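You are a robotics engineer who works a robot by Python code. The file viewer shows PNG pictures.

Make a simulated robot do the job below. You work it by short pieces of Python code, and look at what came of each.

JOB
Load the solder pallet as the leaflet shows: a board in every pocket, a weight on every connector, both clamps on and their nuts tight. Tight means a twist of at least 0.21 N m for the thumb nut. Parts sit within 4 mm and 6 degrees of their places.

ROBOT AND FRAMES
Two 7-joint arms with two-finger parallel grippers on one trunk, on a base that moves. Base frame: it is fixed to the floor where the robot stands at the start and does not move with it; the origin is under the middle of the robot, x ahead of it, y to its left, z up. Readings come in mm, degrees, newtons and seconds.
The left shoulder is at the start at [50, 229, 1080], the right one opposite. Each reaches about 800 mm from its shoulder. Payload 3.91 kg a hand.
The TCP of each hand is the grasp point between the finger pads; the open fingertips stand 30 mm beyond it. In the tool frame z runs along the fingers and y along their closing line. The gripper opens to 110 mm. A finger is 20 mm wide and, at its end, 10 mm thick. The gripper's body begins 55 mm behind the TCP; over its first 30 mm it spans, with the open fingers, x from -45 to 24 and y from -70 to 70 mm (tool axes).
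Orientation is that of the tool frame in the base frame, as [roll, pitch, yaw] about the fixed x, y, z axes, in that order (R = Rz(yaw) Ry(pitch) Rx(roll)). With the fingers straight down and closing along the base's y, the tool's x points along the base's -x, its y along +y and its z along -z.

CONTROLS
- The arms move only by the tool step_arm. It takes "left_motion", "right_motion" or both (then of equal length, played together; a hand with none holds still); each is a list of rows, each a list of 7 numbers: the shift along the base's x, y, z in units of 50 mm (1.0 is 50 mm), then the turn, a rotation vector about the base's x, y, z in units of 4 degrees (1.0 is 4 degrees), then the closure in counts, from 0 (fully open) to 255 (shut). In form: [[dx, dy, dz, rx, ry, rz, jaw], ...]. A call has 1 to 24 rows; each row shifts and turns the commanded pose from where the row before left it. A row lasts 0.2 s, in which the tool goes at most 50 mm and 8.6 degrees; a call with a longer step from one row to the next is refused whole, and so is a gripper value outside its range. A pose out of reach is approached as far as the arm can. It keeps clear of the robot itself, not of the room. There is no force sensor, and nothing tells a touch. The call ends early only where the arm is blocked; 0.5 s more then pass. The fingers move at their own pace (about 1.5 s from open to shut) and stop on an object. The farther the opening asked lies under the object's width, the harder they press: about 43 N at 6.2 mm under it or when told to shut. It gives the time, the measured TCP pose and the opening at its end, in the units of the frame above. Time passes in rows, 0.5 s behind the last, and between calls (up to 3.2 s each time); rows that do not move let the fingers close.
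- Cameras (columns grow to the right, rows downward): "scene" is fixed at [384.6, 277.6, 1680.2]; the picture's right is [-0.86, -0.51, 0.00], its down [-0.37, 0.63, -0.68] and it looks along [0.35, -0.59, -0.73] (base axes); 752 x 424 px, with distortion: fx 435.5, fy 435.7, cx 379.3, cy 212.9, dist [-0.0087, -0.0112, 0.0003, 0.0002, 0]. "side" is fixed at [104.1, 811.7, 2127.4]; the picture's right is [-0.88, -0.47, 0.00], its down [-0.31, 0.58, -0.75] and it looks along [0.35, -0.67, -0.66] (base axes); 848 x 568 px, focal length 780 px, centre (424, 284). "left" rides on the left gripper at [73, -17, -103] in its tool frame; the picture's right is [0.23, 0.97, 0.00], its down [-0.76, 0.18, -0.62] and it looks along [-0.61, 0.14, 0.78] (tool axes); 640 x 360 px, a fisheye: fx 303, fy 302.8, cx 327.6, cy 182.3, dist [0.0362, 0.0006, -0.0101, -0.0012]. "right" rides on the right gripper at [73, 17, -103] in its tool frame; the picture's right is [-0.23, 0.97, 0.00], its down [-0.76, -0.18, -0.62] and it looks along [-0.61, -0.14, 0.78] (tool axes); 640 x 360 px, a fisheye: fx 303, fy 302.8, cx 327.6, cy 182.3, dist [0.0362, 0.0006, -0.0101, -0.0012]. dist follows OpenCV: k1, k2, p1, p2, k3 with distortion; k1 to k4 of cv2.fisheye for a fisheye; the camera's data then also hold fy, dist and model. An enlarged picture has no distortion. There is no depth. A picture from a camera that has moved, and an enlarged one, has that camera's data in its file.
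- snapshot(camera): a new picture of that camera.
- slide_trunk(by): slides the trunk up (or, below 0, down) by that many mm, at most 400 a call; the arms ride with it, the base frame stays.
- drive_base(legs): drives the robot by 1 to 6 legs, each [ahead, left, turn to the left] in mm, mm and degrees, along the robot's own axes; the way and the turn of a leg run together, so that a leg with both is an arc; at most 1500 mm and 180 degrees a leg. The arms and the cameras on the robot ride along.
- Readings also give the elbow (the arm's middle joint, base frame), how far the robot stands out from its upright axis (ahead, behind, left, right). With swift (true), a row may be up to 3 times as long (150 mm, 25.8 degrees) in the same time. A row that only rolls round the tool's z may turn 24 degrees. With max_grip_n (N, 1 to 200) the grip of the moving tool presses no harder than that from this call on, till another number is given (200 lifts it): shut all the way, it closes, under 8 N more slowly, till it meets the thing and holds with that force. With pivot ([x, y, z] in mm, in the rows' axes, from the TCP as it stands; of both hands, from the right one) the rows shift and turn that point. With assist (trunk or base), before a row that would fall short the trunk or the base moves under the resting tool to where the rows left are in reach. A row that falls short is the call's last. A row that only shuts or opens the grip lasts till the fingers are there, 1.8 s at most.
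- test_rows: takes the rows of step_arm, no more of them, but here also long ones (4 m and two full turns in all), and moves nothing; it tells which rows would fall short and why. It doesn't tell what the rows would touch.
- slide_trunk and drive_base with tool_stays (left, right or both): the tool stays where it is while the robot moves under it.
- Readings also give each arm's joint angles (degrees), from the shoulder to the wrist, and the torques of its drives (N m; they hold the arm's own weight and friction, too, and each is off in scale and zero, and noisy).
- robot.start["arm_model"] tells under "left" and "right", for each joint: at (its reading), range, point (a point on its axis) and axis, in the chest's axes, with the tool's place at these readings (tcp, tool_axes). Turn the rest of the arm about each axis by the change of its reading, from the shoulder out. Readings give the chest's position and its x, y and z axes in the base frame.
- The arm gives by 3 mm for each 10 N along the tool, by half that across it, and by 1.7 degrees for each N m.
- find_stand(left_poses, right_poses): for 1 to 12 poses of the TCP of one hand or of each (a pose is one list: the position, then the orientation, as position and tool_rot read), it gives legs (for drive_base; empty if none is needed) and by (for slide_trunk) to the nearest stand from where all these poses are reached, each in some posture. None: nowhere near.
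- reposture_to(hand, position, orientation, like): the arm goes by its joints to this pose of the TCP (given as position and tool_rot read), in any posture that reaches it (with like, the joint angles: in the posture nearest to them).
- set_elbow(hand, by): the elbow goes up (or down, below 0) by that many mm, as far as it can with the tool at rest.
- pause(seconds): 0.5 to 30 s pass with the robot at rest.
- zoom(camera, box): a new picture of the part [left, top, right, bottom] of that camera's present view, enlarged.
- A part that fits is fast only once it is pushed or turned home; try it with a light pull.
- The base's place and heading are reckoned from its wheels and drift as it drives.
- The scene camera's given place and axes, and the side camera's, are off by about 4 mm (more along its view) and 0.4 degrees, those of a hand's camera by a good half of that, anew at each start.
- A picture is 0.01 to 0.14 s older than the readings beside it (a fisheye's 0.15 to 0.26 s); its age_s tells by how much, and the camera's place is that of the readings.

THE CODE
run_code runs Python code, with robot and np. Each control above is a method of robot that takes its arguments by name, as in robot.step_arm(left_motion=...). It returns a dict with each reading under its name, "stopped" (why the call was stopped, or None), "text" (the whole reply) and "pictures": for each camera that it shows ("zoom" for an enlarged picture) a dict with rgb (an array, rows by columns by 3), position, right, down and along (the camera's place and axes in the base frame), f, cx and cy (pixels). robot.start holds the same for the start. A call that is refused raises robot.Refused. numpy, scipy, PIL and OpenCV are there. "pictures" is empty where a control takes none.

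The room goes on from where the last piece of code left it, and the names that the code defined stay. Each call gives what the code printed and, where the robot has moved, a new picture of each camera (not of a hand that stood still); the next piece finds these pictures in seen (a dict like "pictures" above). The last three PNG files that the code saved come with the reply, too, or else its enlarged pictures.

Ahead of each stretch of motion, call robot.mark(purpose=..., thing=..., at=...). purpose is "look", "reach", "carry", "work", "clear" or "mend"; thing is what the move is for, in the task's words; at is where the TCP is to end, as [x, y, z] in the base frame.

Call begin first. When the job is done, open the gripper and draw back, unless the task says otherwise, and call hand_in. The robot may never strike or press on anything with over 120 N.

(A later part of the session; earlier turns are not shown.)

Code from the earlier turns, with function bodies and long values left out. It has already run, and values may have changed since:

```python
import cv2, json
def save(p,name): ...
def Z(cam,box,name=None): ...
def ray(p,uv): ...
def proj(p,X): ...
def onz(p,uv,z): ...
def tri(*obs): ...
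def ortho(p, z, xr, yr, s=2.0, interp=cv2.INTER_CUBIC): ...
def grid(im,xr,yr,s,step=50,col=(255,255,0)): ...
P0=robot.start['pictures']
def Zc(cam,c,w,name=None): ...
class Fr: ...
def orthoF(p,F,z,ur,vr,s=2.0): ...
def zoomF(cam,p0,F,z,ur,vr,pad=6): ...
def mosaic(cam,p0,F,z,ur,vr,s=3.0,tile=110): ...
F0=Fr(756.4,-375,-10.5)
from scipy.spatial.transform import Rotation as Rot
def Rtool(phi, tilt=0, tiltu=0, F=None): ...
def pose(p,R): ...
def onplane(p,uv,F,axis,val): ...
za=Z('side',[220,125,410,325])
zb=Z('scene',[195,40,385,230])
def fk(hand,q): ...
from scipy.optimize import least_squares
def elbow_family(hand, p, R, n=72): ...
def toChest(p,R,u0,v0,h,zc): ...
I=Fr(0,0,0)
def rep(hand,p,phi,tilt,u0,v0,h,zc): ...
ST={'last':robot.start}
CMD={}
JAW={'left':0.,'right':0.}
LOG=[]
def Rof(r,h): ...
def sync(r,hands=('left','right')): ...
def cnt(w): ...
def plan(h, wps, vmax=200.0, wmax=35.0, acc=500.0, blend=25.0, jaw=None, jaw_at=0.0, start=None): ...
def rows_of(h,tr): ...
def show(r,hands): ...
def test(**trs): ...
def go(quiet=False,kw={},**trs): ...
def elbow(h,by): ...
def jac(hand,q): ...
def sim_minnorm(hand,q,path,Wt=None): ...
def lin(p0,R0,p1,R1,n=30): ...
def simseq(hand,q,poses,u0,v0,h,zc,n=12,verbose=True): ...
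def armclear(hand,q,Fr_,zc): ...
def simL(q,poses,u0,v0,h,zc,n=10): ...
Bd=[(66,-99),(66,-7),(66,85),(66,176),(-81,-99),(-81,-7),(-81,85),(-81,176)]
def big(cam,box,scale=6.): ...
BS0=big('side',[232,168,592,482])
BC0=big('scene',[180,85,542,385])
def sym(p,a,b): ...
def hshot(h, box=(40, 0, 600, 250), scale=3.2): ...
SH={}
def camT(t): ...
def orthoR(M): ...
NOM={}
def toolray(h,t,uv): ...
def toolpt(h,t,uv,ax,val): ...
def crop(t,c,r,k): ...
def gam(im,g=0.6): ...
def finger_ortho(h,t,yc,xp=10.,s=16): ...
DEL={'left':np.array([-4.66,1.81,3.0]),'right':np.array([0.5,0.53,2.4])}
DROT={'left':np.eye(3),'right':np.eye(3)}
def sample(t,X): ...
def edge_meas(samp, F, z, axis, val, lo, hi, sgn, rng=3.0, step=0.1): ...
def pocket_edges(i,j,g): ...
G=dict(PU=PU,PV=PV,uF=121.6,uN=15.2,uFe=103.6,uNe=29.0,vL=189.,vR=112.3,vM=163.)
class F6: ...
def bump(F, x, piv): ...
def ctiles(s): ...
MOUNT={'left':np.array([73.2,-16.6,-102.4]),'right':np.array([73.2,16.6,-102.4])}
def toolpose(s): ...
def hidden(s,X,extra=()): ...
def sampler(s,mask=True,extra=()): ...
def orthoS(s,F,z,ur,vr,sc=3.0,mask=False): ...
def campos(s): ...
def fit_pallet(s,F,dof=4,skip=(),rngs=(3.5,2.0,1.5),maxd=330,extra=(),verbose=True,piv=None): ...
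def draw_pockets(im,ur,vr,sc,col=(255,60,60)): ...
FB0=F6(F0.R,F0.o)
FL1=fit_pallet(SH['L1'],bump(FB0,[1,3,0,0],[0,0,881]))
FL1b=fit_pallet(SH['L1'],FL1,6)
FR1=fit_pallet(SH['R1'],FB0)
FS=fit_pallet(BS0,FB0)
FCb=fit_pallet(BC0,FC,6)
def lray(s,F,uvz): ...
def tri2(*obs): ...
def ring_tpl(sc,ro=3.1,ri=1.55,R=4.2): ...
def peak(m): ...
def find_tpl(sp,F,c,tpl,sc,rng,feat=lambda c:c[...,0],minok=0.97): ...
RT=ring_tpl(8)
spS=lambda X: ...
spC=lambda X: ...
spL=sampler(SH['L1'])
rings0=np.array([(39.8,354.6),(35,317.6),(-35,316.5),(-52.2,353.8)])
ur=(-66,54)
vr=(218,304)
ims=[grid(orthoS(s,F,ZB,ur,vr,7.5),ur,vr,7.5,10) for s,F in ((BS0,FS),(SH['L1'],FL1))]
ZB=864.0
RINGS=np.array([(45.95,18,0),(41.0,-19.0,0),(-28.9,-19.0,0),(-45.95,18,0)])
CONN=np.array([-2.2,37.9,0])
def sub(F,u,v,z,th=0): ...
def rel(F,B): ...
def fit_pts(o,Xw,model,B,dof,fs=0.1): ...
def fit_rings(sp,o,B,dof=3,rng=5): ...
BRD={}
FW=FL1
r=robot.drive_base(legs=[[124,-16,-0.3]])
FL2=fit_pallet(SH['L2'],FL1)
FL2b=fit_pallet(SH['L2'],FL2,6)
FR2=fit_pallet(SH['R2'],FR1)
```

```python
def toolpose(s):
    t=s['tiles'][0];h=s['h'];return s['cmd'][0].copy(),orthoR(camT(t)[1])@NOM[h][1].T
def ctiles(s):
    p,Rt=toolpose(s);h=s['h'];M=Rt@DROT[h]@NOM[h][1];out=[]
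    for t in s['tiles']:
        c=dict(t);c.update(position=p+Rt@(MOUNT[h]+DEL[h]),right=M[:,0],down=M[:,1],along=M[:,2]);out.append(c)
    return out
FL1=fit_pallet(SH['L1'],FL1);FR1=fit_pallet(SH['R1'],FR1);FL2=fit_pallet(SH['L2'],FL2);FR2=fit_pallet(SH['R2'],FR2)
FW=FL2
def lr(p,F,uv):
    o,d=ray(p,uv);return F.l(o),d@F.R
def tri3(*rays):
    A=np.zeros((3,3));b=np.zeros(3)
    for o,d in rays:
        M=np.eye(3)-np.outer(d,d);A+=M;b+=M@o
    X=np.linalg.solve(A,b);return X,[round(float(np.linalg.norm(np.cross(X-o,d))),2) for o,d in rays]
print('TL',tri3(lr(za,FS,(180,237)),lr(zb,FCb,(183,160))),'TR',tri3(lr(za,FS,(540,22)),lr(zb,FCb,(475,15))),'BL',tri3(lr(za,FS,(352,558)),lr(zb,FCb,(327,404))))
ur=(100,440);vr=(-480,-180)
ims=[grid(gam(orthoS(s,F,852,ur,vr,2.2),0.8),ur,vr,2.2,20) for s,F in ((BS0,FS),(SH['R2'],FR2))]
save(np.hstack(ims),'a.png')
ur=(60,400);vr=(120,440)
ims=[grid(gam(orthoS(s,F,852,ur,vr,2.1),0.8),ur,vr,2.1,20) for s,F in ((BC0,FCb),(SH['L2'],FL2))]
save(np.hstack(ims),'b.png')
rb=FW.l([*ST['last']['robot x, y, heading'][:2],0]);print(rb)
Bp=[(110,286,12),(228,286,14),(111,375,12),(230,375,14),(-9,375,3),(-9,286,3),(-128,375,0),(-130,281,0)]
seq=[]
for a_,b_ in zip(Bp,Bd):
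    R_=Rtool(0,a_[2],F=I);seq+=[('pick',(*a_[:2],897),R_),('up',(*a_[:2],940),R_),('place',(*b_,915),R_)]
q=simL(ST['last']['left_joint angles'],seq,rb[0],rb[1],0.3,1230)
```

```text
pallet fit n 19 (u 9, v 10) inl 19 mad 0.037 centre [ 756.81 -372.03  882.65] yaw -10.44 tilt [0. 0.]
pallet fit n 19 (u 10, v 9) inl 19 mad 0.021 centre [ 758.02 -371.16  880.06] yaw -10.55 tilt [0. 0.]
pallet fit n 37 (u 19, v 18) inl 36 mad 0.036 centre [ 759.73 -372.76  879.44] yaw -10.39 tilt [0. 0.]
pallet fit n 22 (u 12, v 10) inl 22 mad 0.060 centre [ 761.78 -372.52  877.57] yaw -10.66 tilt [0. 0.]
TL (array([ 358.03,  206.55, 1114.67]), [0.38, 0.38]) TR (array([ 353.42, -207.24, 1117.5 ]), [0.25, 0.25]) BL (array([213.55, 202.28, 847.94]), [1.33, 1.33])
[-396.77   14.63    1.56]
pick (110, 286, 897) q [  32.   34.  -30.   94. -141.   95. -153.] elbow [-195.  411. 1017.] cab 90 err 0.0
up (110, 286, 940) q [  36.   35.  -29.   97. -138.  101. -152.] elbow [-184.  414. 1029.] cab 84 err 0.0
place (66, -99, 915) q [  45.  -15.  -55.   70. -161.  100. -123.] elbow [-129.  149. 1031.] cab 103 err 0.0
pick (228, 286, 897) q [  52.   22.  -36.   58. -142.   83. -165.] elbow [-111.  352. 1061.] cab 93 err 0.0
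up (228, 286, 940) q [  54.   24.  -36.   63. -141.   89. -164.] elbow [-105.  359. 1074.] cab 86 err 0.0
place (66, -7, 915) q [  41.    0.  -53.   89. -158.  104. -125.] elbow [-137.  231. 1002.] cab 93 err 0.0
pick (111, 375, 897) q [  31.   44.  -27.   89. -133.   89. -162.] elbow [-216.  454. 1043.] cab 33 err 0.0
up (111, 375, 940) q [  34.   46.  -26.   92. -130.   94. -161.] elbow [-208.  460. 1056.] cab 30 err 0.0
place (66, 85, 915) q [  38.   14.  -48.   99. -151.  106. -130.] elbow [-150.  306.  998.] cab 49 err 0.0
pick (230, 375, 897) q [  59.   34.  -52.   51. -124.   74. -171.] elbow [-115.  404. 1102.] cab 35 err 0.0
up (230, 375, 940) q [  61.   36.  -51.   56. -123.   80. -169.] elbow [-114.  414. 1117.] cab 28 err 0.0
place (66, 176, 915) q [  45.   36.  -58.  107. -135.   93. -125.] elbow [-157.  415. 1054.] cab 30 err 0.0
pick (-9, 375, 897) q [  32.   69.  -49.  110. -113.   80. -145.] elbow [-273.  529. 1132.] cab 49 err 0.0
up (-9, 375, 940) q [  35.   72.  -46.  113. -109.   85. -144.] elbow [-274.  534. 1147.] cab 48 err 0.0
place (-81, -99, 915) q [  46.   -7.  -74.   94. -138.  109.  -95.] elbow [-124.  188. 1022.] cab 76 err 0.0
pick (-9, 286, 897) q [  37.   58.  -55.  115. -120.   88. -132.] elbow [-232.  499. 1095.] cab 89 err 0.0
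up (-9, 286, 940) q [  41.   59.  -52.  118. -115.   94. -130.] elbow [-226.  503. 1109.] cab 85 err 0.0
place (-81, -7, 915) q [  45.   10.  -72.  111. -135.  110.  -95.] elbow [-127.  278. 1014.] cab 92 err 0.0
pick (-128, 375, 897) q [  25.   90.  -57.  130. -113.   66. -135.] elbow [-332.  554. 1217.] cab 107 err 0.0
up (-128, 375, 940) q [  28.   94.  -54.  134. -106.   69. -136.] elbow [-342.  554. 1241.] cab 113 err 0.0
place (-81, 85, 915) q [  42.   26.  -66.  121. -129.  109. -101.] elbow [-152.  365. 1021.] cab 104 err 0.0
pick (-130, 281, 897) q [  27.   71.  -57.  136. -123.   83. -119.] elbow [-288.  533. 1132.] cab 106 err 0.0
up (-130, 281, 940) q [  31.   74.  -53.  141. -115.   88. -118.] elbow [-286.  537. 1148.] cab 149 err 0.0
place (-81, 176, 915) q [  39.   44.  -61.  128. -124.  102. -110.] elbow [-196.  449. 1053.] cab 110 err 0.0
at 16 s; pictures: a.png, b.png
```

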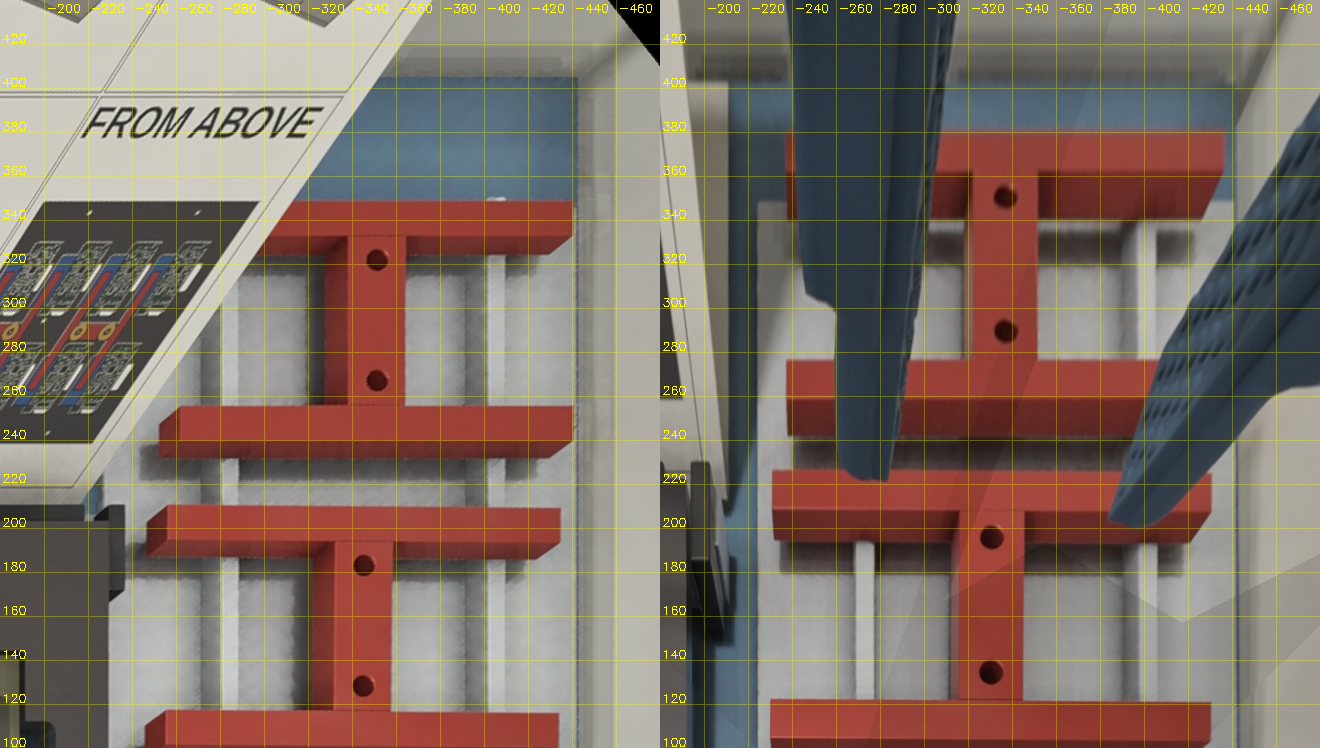

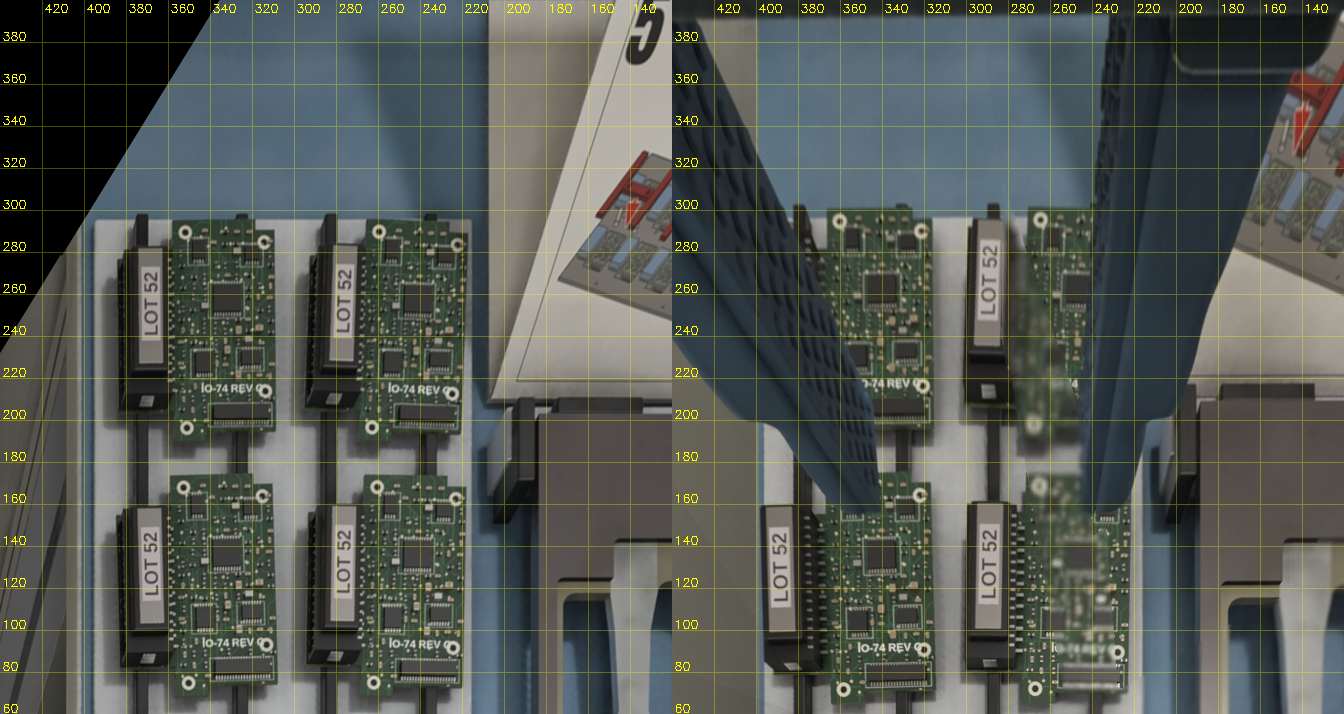

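```python
def level(h,shots_frames):
    rv=[]
    for s,F in shots_frames:
        n=F.R[:,2];q=np.cross(n,[0,0,1.]);rv.append(toolpose(s)[1].T@q)
    D=Rot.from_rotvec(np.mean(rv,0)).as_matrix();tip=np.array([0,0,30.])
    DROT[h]=D@DROT[h];DEL[h]=tip+D@(MOUNT[h]+DEL[h]-tip)-MOUNT[h];print(h,'levelled by',np.degrees(np.mean(rv,0)),DEL[h])
level('left',[(SH['L1'],FL1b),(SH['L2'],FL2b)])
def sampler(s,mask=True,extra=()):
    T=ctiles(s)
    def f(X):
        out=np.zeros(X.shape,np.float32);best=np.zeros(X.shape[:-1]);Xc=X.reshape(-1,3)
        for t in T:
            uv=proj(t,Xc).astype(np.float32);H,W=t['rgb'].shape[:2];zz=(Xc-t['position'])@t['along']
            m=np.minimum(np.minimum(uv[:,0],W-1-uv[:,0]),np.minimum(uv[:,1],H-1-uv[:,1]))-2;m[zz<=0]=0
            m=np.where(m>0,t['f']*(1.3 if (m>0).all() else 1),0).reshape(X.shape[:-1]);use=m>best
            if use.any():
                uv=uv.reshape(X.shape[:-1]+(2,));c=cv2.remap(t['rgb'],uv[...,0],uv[...,1],cv2.INTER_LINEAR);out[use]=c[use];best[use]=m[use]
        ok=best>0
        if mask: ok&=~hidden(s,X,extra)
        return out,ok
    return f
FL2=fit_pallet(SH['L2'],FL2);fit_pallet(SH['L2'],FL2,6);FW=FL2
RD=np.diag([-1.,1,-1])
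def grip_pose(B,c,clear,tilt,phi=0):
    # tool pose whose fingertip centre is over point c of frame B; the lowest tip corner is 'clear' above c
    R=B.R@Rot.from_euler('z',phi,degrees=True).as_matrix()@Rot.from_euler('y',-tilt,degrees=True).as_matrix()@RD
    tip=B.w(np.array(c,float)+[0,0,clear+10*abs(np.sin(np.radians(tilt)))])
    return tip-30*R[:,2],R
UP=np.array([0,0,1.])
def mark(purpose,thing,p): robot.mark(purpose=purpose,thing=thing,at=[round(float(x),1) for x in p])
def boardF(k): b=BRD[k];return sub(FW,b[0],b[1],b[2],b[3])
B=boardF((1,0));p,R=grip_pose(B,CONN,2.5,12)
mark('reach','board 1',p)
tr=plan('left',[(p+UP*24,R)],jaw=cnt(36));print(test(left=tr))
r=go(left=tr)
s=SH['b1pre']=hshot('left',box=(60,0,520,250),scale=4)
Bm,n,e=fit_rings(sampler(s),campos(s),B,4);print('rings',n,e,rel(B,Bm))
Fm=fit_pallet(s,FW)
save(grid(gam(orthoS(s,Bm,0,(-65,65),(-40,70),7,True),0.8),(-65,65),(-40,70),7,10),'a.png')
```

```text
left levelled by [-0.16  0.26  0.04] [-5.24  1.51  2.73]
pallet fit n 36 (u 19, v 17) inl 35 mad 0.020 centre [ 759.56 -372.66  878.76] yaw -10.29 tilt [0. 0.]
pallet fit n 36 (u 19, v 17) inl 35 mad 0.015 centre [ 759.47 -372.55  878.9 ] yaw -10.33 tilt [-0.11  0.03]
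every row is in reach
left t=17.5 tcp [104.54 285.94 923.44] err [-0.34  0.05  1.52] [-0.1   0.1  -0.21] w 36.4 elbow [-186.16  442.22 1052.04] q [38.2, 41.6, -39.1, 97.4, -131.8, 92.8, -147.7] chest z 1230.1
rings 2 2.483133698660822e-10 [-0.89 -0.57  0.44 -0.28  0.    0.  ]
pallet fit n 7 (u 4, v 3) inl 7 mad 0.008 centre [ 757.9  -372.82  878.77] yaw -10.60 tilt [0. 0.]
at 17 s; pictures: scene, left, side, a.png
```

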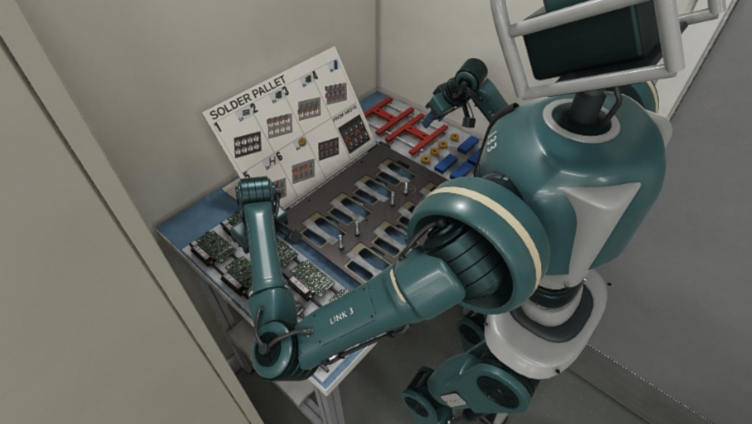

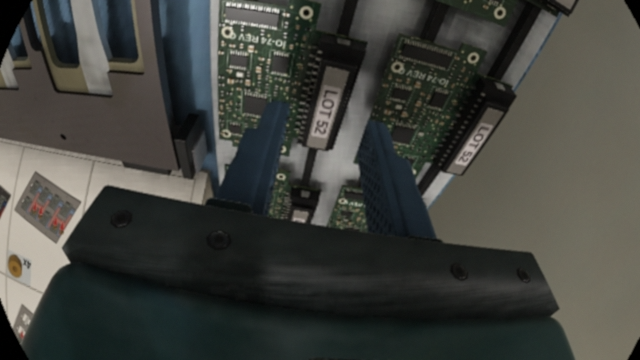

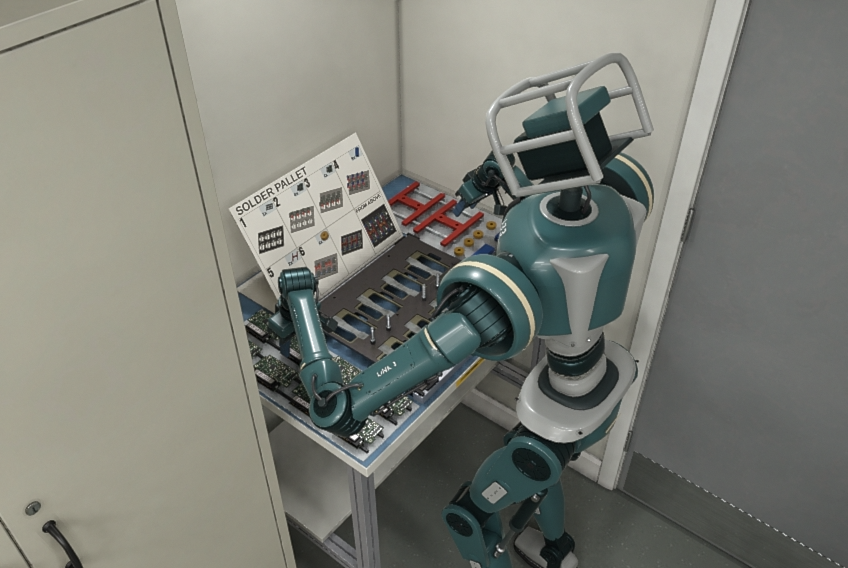

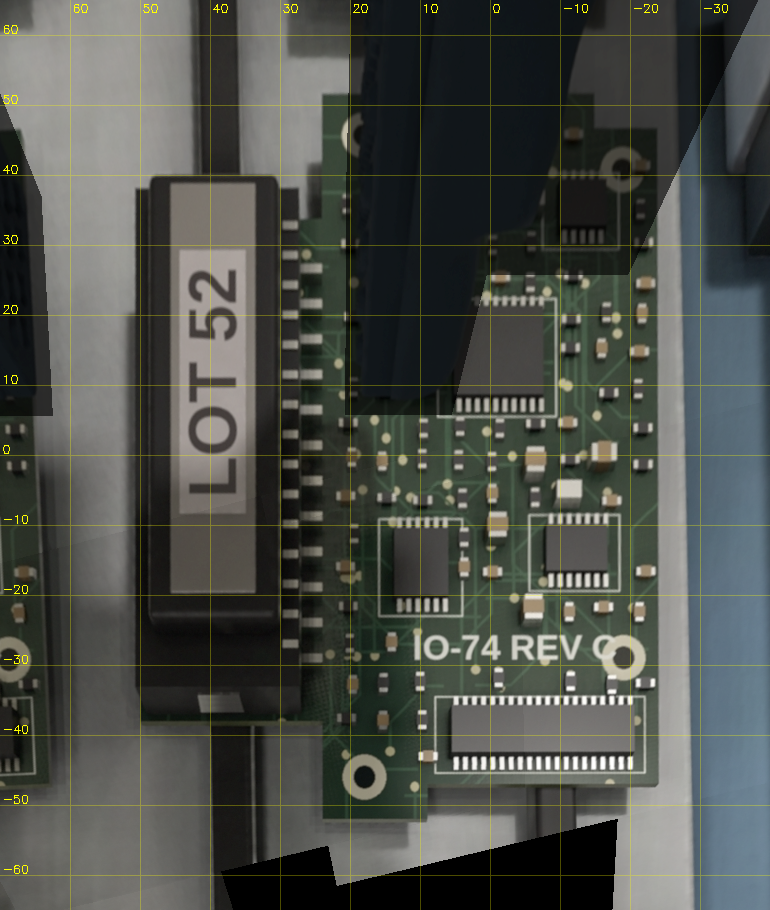

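```python
def hidden(s,X,extra=()):
    p,R=toolpose(s);h=s['h'];o=MOUNT[h]+DEL[h];d=(X.reshape(-1,3)-p)@R-o;w=s['w']/2;hid=np.zeros(len(d),bool)
    boxes=[([-46,-75,-120],[25,75,-53])]+list(extra)
    for z0,z1,t in ((2,31,11),(-15,3,16.3),(-35,-15,20),(-56,-35,26)):
        boxes+=[([-10.7,w-0.8,z0],[10.7,w+t,z1]),([-10.7,-w-t,z0],[10.7,-w+0.8,z1])]
    with np.errstate(divide='ignore',invalid='ignore'):
        inv=1/d
        for lo,hi in boxes:
            t1=(np.array(lo)-o)*inv;t2=(np.array(hi)-o)*inv
            tn=np.minimum(t1,t2).max(1);tf=np.maximum(t1,t2).min(1);hid|=(tn<tf)&(tn<1)&(tf>0)
    return hid.reshape(X.shape[:-1])
Bm,n,e=fit_rings(sampler(s),campos(s),B,4);print('rings',n,e,rel(B,Bm))
def make_patches(s,B,sc=8,half=4.0):
    sp=sampler(s);out=[];n=int(half*sc)
    for u in np.arange(-46,47,7.0):
        for v in np.arange(-19.5,20,6.5):
            if u<-42 and v<12: continue
            if u>42 and v<-10: continue
            U,V=np.meshgrid(u-np.arange(-n,n+1)/sc,v-np.arange(-n,n+1)/sc,indexing='ij')
            c,ok=sp(B.w(np.stack([U,V,0*U],-1)))
            g=c[...,0];gy,gx=np.gradient(cv2.GaussianBlur(g,(0,0),1.0));ev=np.linalg.eigvalsh([[np.mean(gx*gx),np.mean(gx*gy)],[np.mean(gx*gy),np.mean(gy*gy)]])
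            if ok.all() and ev[0]>6: out.append((np.array([u,v,0.]),g.copy()))
    return out
PAT=make_patches(s,Bm);print(len(PAT))
def fit_board(s,B,dof=4,rng=4,verbose=True):
    sp=sampler(s);o=campos(s)
    for rg in (rng,1.0):
        f=[(m,find_tpl(sp,B,m,t,8,rg)) for m,t in PAT]+[(m,find_tpl(sp,B,m,RT,8,rg)) for m in RINGS]*3
        f=[(m,a[0]) for m,a in f if a and a[1]>0.7]
        B,r_=fit_pts(o,B.w([a for m,a in f]),np.array([m for m,a in f]),B,dof,0.05)
    if verbose: print('board fit n',len(f),'mad %.3f'%np.median(abs(r_)),'max %.2f'%abs(r_).max())
    return B
def aim(h,p,R):
    # command that brings the measured orientation to R
    Rm=Rof(ST['last'],h);e=Rot.from_matrix(CMD[h][1]@Rm.T).as_rotvec()
    return p,Rot.from_rotvec(e*0.7).as_matrix()@R
def grip(h,w,force=None,n=1):
    kw={'max_grip_n':force} if force else {}
    return go(kw=kw,**{h:[(CMD[h][0],CMD[h][1],cnt(w))]*n})
p,R=grip_pose(Bm,CONN,2.5,12)
tr=plan('left',[aim('left',p,R)],vmax=60,acc=200)
r=go(left=tr+[(tr[-1][0],tr[-1][1],JAW['left'])]+[(tr[-1][0],tr[-1][1],255.)],kw={'max_grip_n':25})
s=SH['b1grip']=hshot('left',box=(120,0,440,250),scale=4)
Bg=fit_board(s,Bm,6);print(rel(Bm,Bg));Bg4=fit_board(s,Bm,4);print(rel(Bm,Bg4))
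Z('left',[220,20,420,220],'a.png')
def sidezoom(cam,X,w,name=None):
    F={'side':FS,'scene':FCb}[cam];return Zc(cam,proj(P0[cam],F.w(X))[0],w,name)
sidezoom('scene',(110,286,880),70,'b.png');sidezoom('side',(110,286,880),80,'c.png');
```

```text
rings 3 0.050609242558877554 [-0.8  -0.57  0.2  -0.22  0.    0.  ]
60
left t=19.7 tcp [104.6  286.16 899.64] err [0.39 0.79 1.52] [-0.07  0.07 -0.12] w 20.2 elbow [-191.66  441.73 1050.04] q [36.5, 41.3, -40.4, 95.6, -133.2, 89.4, -148.0] chest z 1230.1
board fit n 66 mad 0.017 max 0.14
[ 0.16 -0.36 -0.06  0.08  0.02 -0.19]
board fit n 66 mad 0.021 max 0.16
[ 0.09 -0.33  0.06  0.1   0.    0.  ]
at 20 s; pictures: scene, left, side, a.png, b.png, c.png
```

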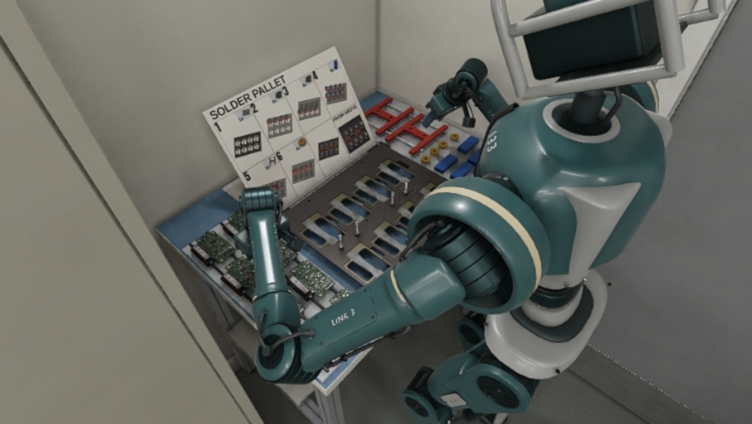

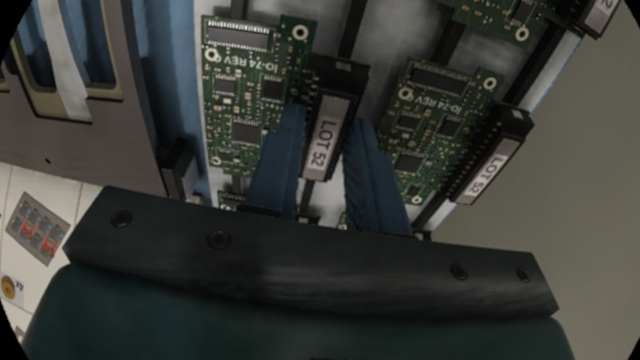

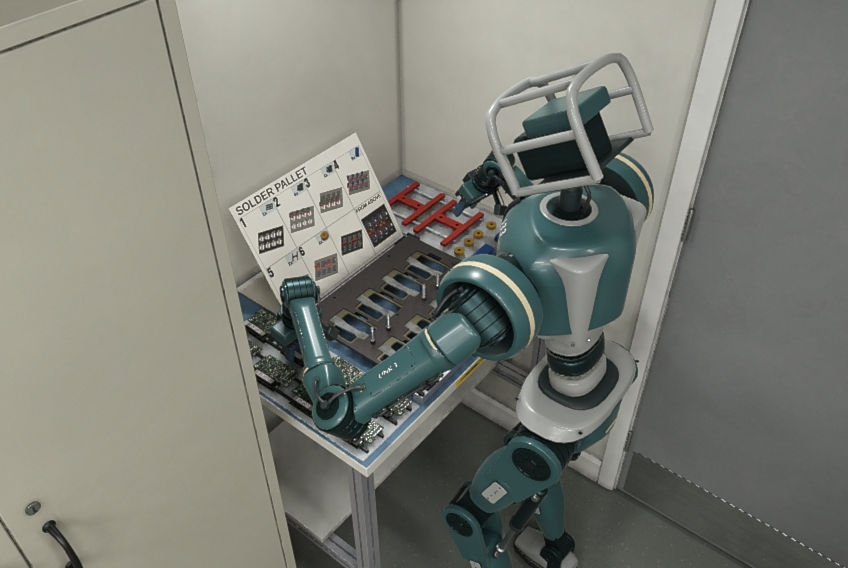

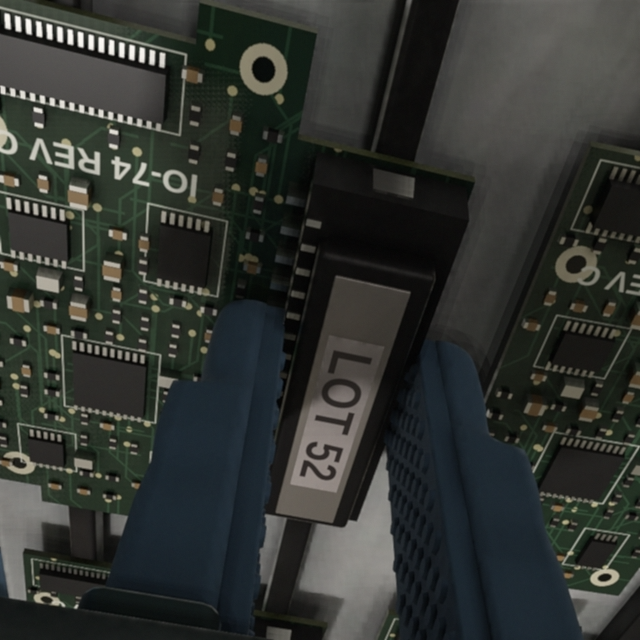

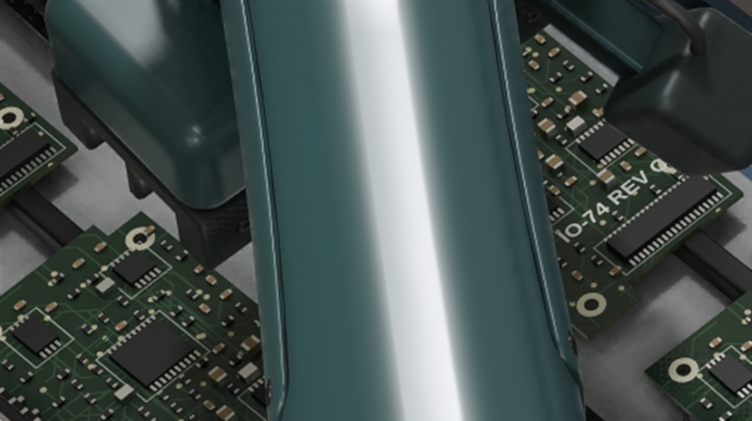

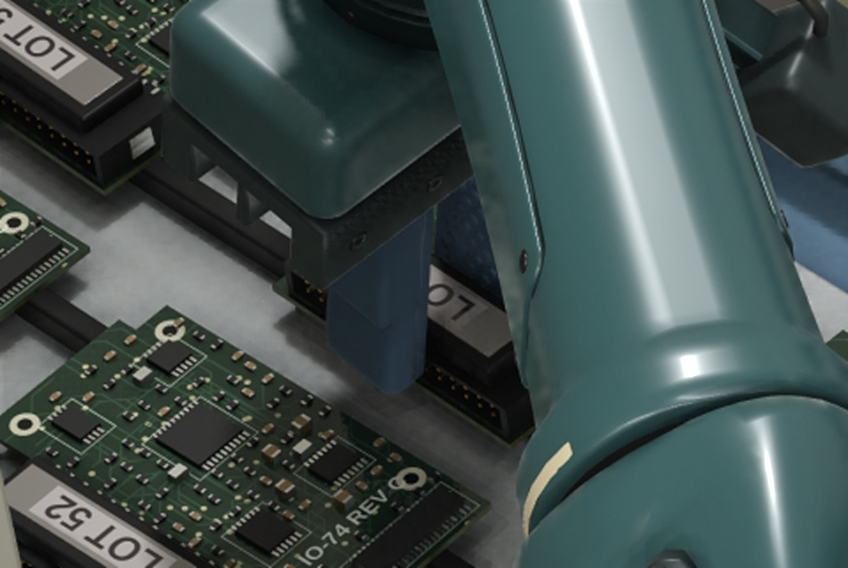

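```python
def boxhit(o,D,lo,hi):
    with np.errstate(divide='ignore',invalid='ignore'):
        inv=1/D;t1=(np.array(lo)-o)*inv;t2=(np.array(hi)-o)*inv
    tn=np.minimum(t1,t2).max(1);tf=np.maximum(t1,t2).min(1);return (tn<tf)&(tn<1)&(tf>0)
FBOX=lambda w:[([-46,-75,-120],[25,75,-53])]+[b for z0,z1,t in ((2,31,11),(-15,3,16.3),(-35,-15,20),(-56,-35,26)) for b in (([-10.7,w-0.8,z0],[10.7,w+t,z1]),([-10.7,-w-t,z0],[10.7,-w+0.8,z1]))]
def hidden(s,X,extra=()):
    p,R=toolpose(s);h=s['h'];o=MOUNT[h]+DEL[h];Xf=X.reshape(-1,3);d=(Xf-p)@R-o;hid=np.zeros(len(d),bool)
    for lo,hi in FBOX(s['w']/2): hid|=boxhit(o,d,lo,hi)
    ow=p+R@o
    for F,lo,hi in extra:
        ol=F.l(ow);hid|=boxhit(ol,F.l(Xf)-ol,lo,hi)
    return hid.reshape(X.shape[:-1])
def bboxes(B): return [(B,[-52.3,-24.3,-1.9],[52.3,24.3,1.5]),(B,[-38.5,24,-1.9],[34,50.3,8]),(B,[-33,29.5,0],[28.5,46.5,13])]
def held(s,B):
    p,R=toolpose(s);return R.T@B.R,R.T@(B.o-p)
def objF(p,R,H): return F6(R@H[0],p+R@H[1])
def tool_for(T,H):
    R=T.R@H[0].T;return T.o-R@H[1],R
def pocketF(F,i,j,z=880.0): return sub(F,68.45-i*G['PU'],137.55-j*G['PV'],z)
H=held(s,Bg);T=pocketF(FW,0,3);p,R=tool_for(T,H);p0,R0=CMD['left']
mark('carry','board 1',p)
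hi=p[2]+24
tr=plan('left',[([p0[0],p0[1],hi],R0),([p[0],p[1],hi],R),(p+UP*8.5,R)],vmax=220,acc=450,blend=15);print(len(tr),test(left=tr))
r=go(left=tr)
def place_meas(i,j,H,name=None):
    s=hshot('left',box=(100,0,560,250),scale=4)
    Bh=fit_board(s,objF(*toolpose(s),H),6)
    Fp=fit_pallet(s,FW,extra=bboxes(Bh),maxd=260,piv=np.r_[FW.l(pocketF(FW,i,j).o)[:2],881])
    print('board in pocket frame',rel(pocketF(Fp,i,j),Bh),' pallet shift',rel(pocketF(FW,i,j),pocketF(Fp,i,j))[:4])
    if name:
        c=FW.l(pocketF(FW,i,j).o);ur=(c[0]-75,c[0]+75);vr=(c[1]-70,c[1]+150)
        save(gam(draw_pockets(orthoS(s,Fp,881,ur,vr,5),ur,vr,5),0.8),name)
    return s,Bh,Fp
s,Bh,Fp=place_meas(0,3,H,'a.png')
print('slip',rel(objF(*toolpose(s),H),Bh))
```

```text
13 every row is in reach
left t=22.8 tcp [ 59.7  -99.57 923.44] err [-0.22 -0.12  0.83] [ 0.36  0.17 -0.18] w 20.2 elbow [ -83.46  180.56 1082.64] q [59.4, -8.5, -74.2, 71.2, -136.9, 94.0, -108.4] chest z 1230.1
board fit n 66 mad 0.018 max 0.21
pallet fit n 18 (u 8, v 10) inl 18 mad 0.061 centre [ 758.31 -372.01  877.99] yaw -10.62 tilt [0. 0.]
board in pocket frame [ 1.91  0.1   9.11  0.16 -0.2   0.21]  pallet shift [-2.12  0.04 -0.77 -0.33]
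slip [-0.02  0.01  0.02 -0.02 -0.05 -0.02]
at 23 s; pictures: scene, left, side, a.png
```

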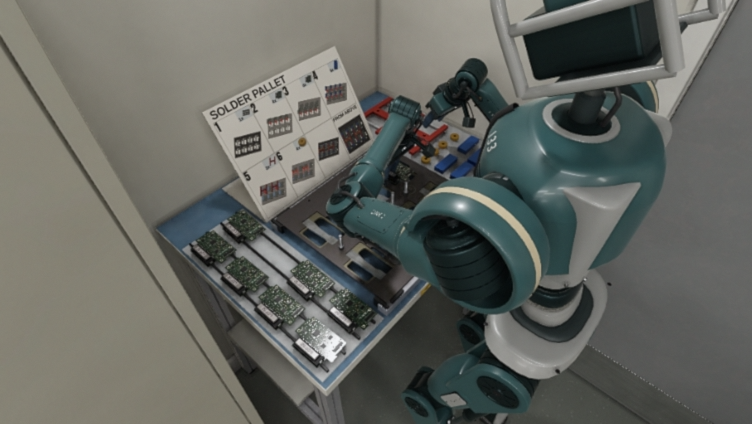

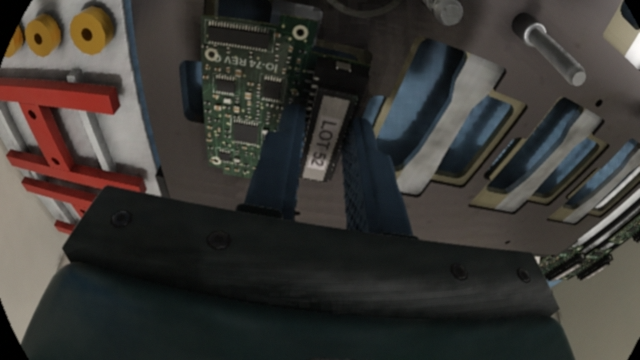

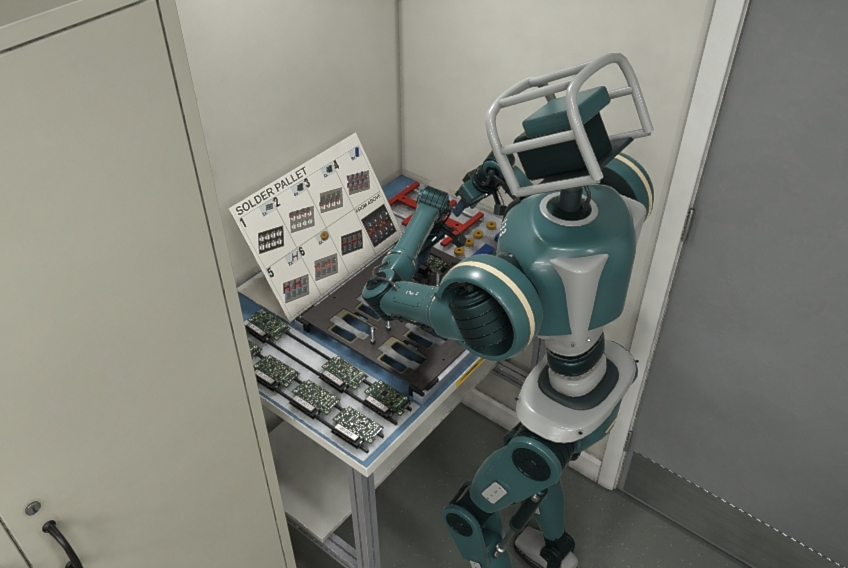

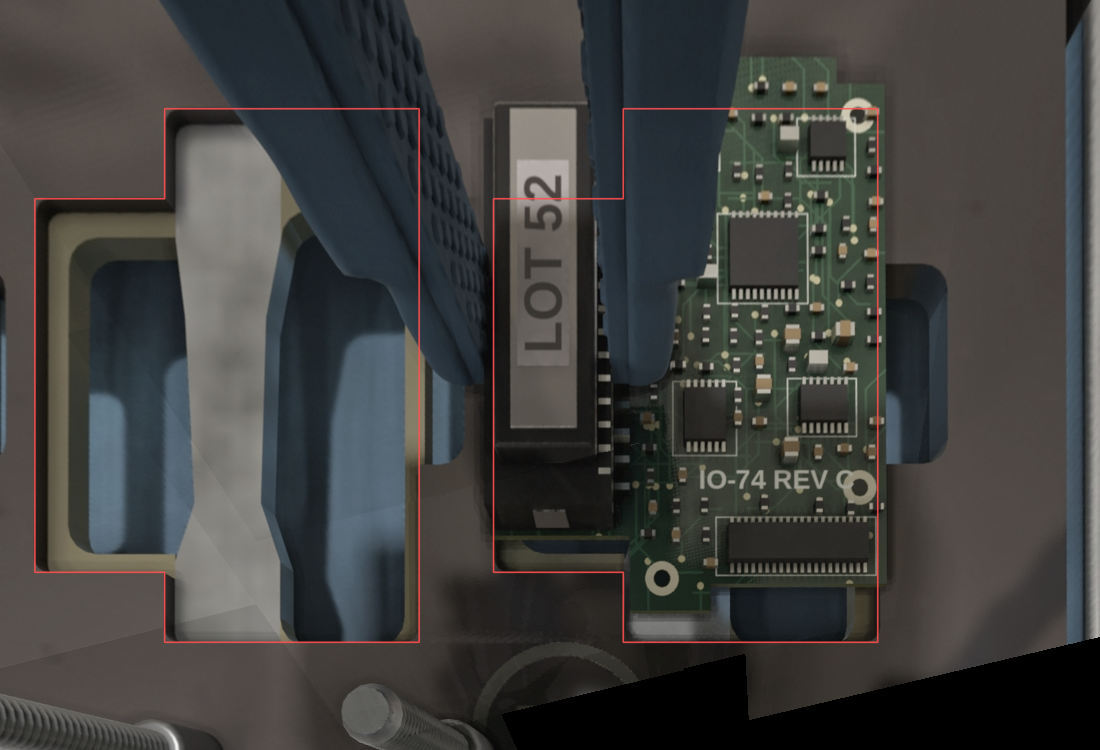

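```python
H=held(s,Bh);T=pocketF(Fp,0,3,879.7);p,R=aim('left',*tool_for(T,H))
r=go(left=plan('left',[(p+UP*5,R),(p,R)],vmax=25,acc=80,blend=2))
FW=F6(Fp.R,Fp.o)
s,Bh,Fp=place_meas(0,3,H,'a.png')
print('slip',rel(objF(*toolpose(s),H),Bh))
```

```text
left t=23.7 tcp [ 57.28 -99.71 915.34] err [-0.71 -0.31  2.31] [ 0.1  -0.16  0.09] w 20.2 elbow [ -85.18  179.43 1076.44] q [58.5, -7.9, -75.0, 71.8, -137.6, 92.9, -107.8] chest z 1230.1
board fit n 66 mad 0.018 max 0.21
pallet fit n 17 (u 8, v 9) inl 15 mad 0.069 centre [ 759.25 -371.69  875.99] yaw -10.61 tilt [0. 0.]
board in pocket frame [-0.73 -0.56  1.82  0.13  0.11 -0.15]  pallet shift [ 0.88  0.5  -2.    0.01]
slip [-0.01 -0.    0.   -0.   -0.   -0.  ]
at 24 s; pictures: scene, left, side, a.png
```

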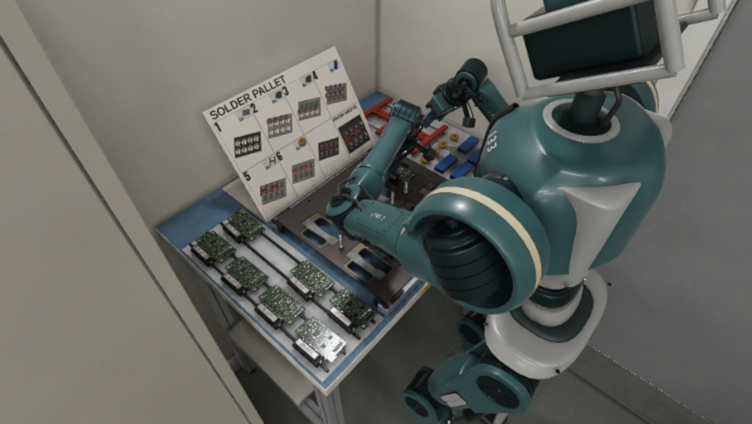

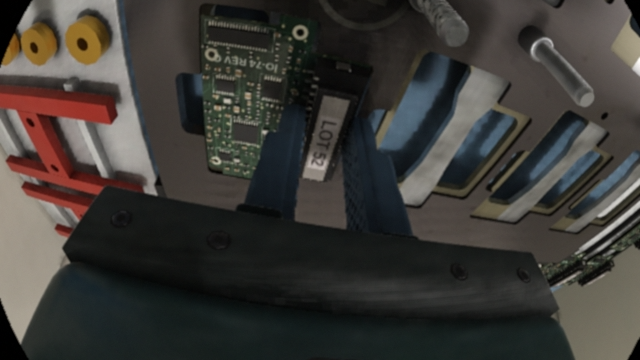

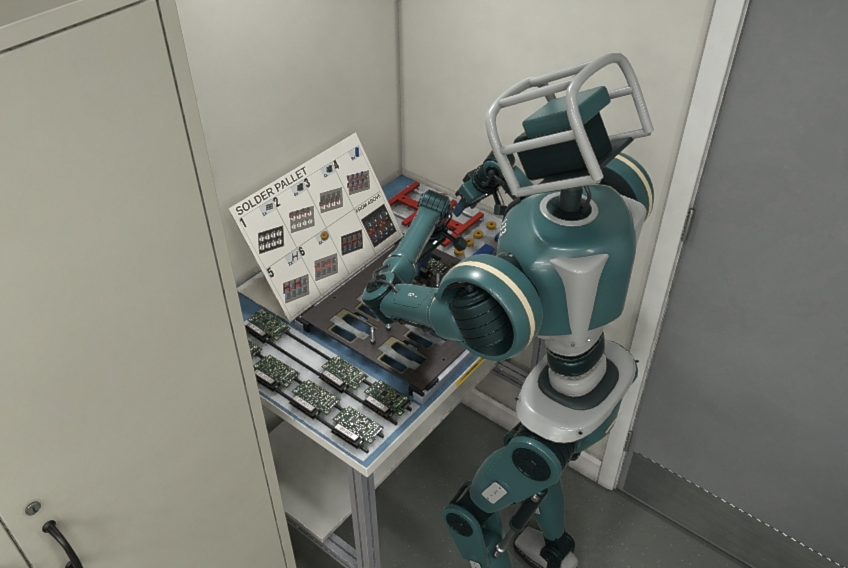

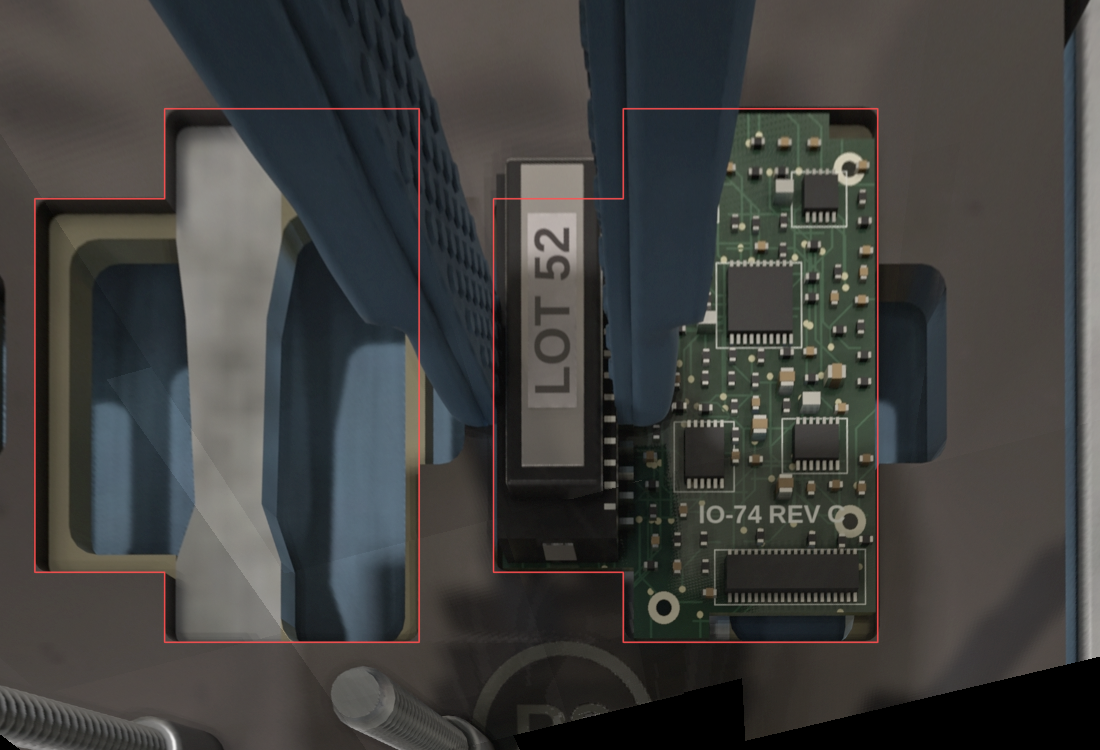

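```python
s,Bh,Fp=place_meas(0,3,H)
print('slip',rel(objF(*toolpose(s),H),Bh))
sn=robot.snapshot(camera='left');print(sn['text'])
print([ (l['time_s'],l['left_joint torques']) for l in LOG[-4:]])
print(Z('left',[270,10,390,130],'a.png')['position'],s['tiles'][0]['position'])
```

```text
board fit n 66 mad 0.018 max 0.21
pallet fit n 17 (u 8, v 9) inl 16 mad 0.063 centre [ 759.25 -371.69  876.  ] yaw -10.61 tilt [0. 0.]
board in pocket frame [-0.72 -0.56  1.81  0.13  0.11 -0.14]  pallet shift [ 0.88  0.49 -2.    0.01]
slip [-0.01 -0.    0.   -0.   -0.   -0.  ]
taken
[(17.5, [8.04, 4.51, 5.19, 1.66, -0.22, -0.3, -0.01]), (19.7, [9.07, 4.21, 5.05, 1.59, -0.16, -0.21, 0.0]), (22.8, [10.43, -4.0, 4.46, 1.96, -0.38, -0.17, 0.05]), (23.7, [9.73, -3.8, 4.4, 1.43, -0.12, 0.0, -0.02])]
[ 702.8 -478.5  995.8] [ 702.8 -478.5  995.8]
at 24 s; pictures: a.png
```

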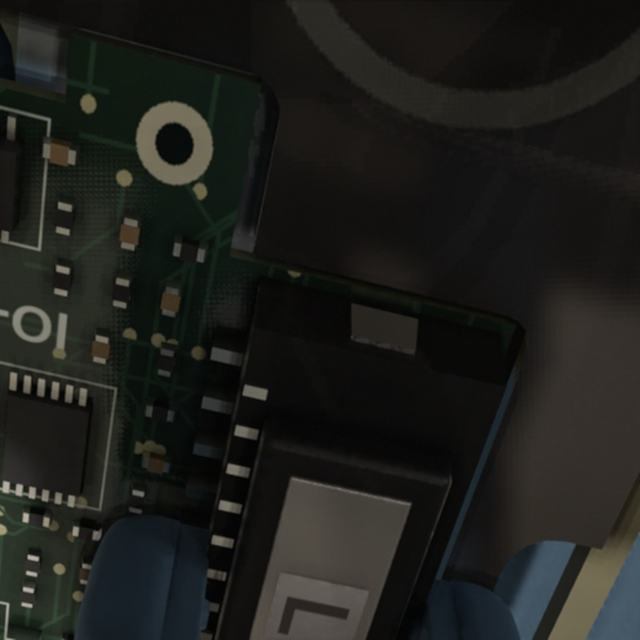

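```python
p,R=CMD['left'];p2=p+FW.R@np.array([0.5,0.4,-2.2])
r=go(left=[((p+p2)/2,R,255.),(p2,R,255.)])
s,Bh,Fp=place_meas(0,3,H)
print('slip',rel(objF(*toolpose(s),H),Bh),r['left_joint torques'])
```

```text
left t=24.2 tcp [ 59.17 -99.7  916.01] err [-1.23 -0.62  4.41] [0.1  0.04 0.09] w 20.2 elbow [ -86.01  182.48 1078.21] q [58.6, -7.9, -75.0, 71.6, -137.4, 92.8, -108.0] chest z 1230.2
board fit n 66 mad 0.017 max 0.21
pallet fit n 17 (u 8, v 9) inl 15 mad 0.079 centre [ 760.11 -372.09  875.69] yaw -10.62 tilt [0. 0.]
board in pocket frame [-1.2   0.09 -0.11  0.14 -0.02 -0.14]  pallet shift [ 1.78  0.25 -2.3   0.  ]
slip [-0.01 -0.    0.   -0.   -0.02  0.  ] [8.27, -3.12, 3.23, -0.01, -0.15, -0.3, -0.02]
at 24 s; pictures: scene, side, 245_zoom.png, 246_zoom.png, 247_zoom.png
```

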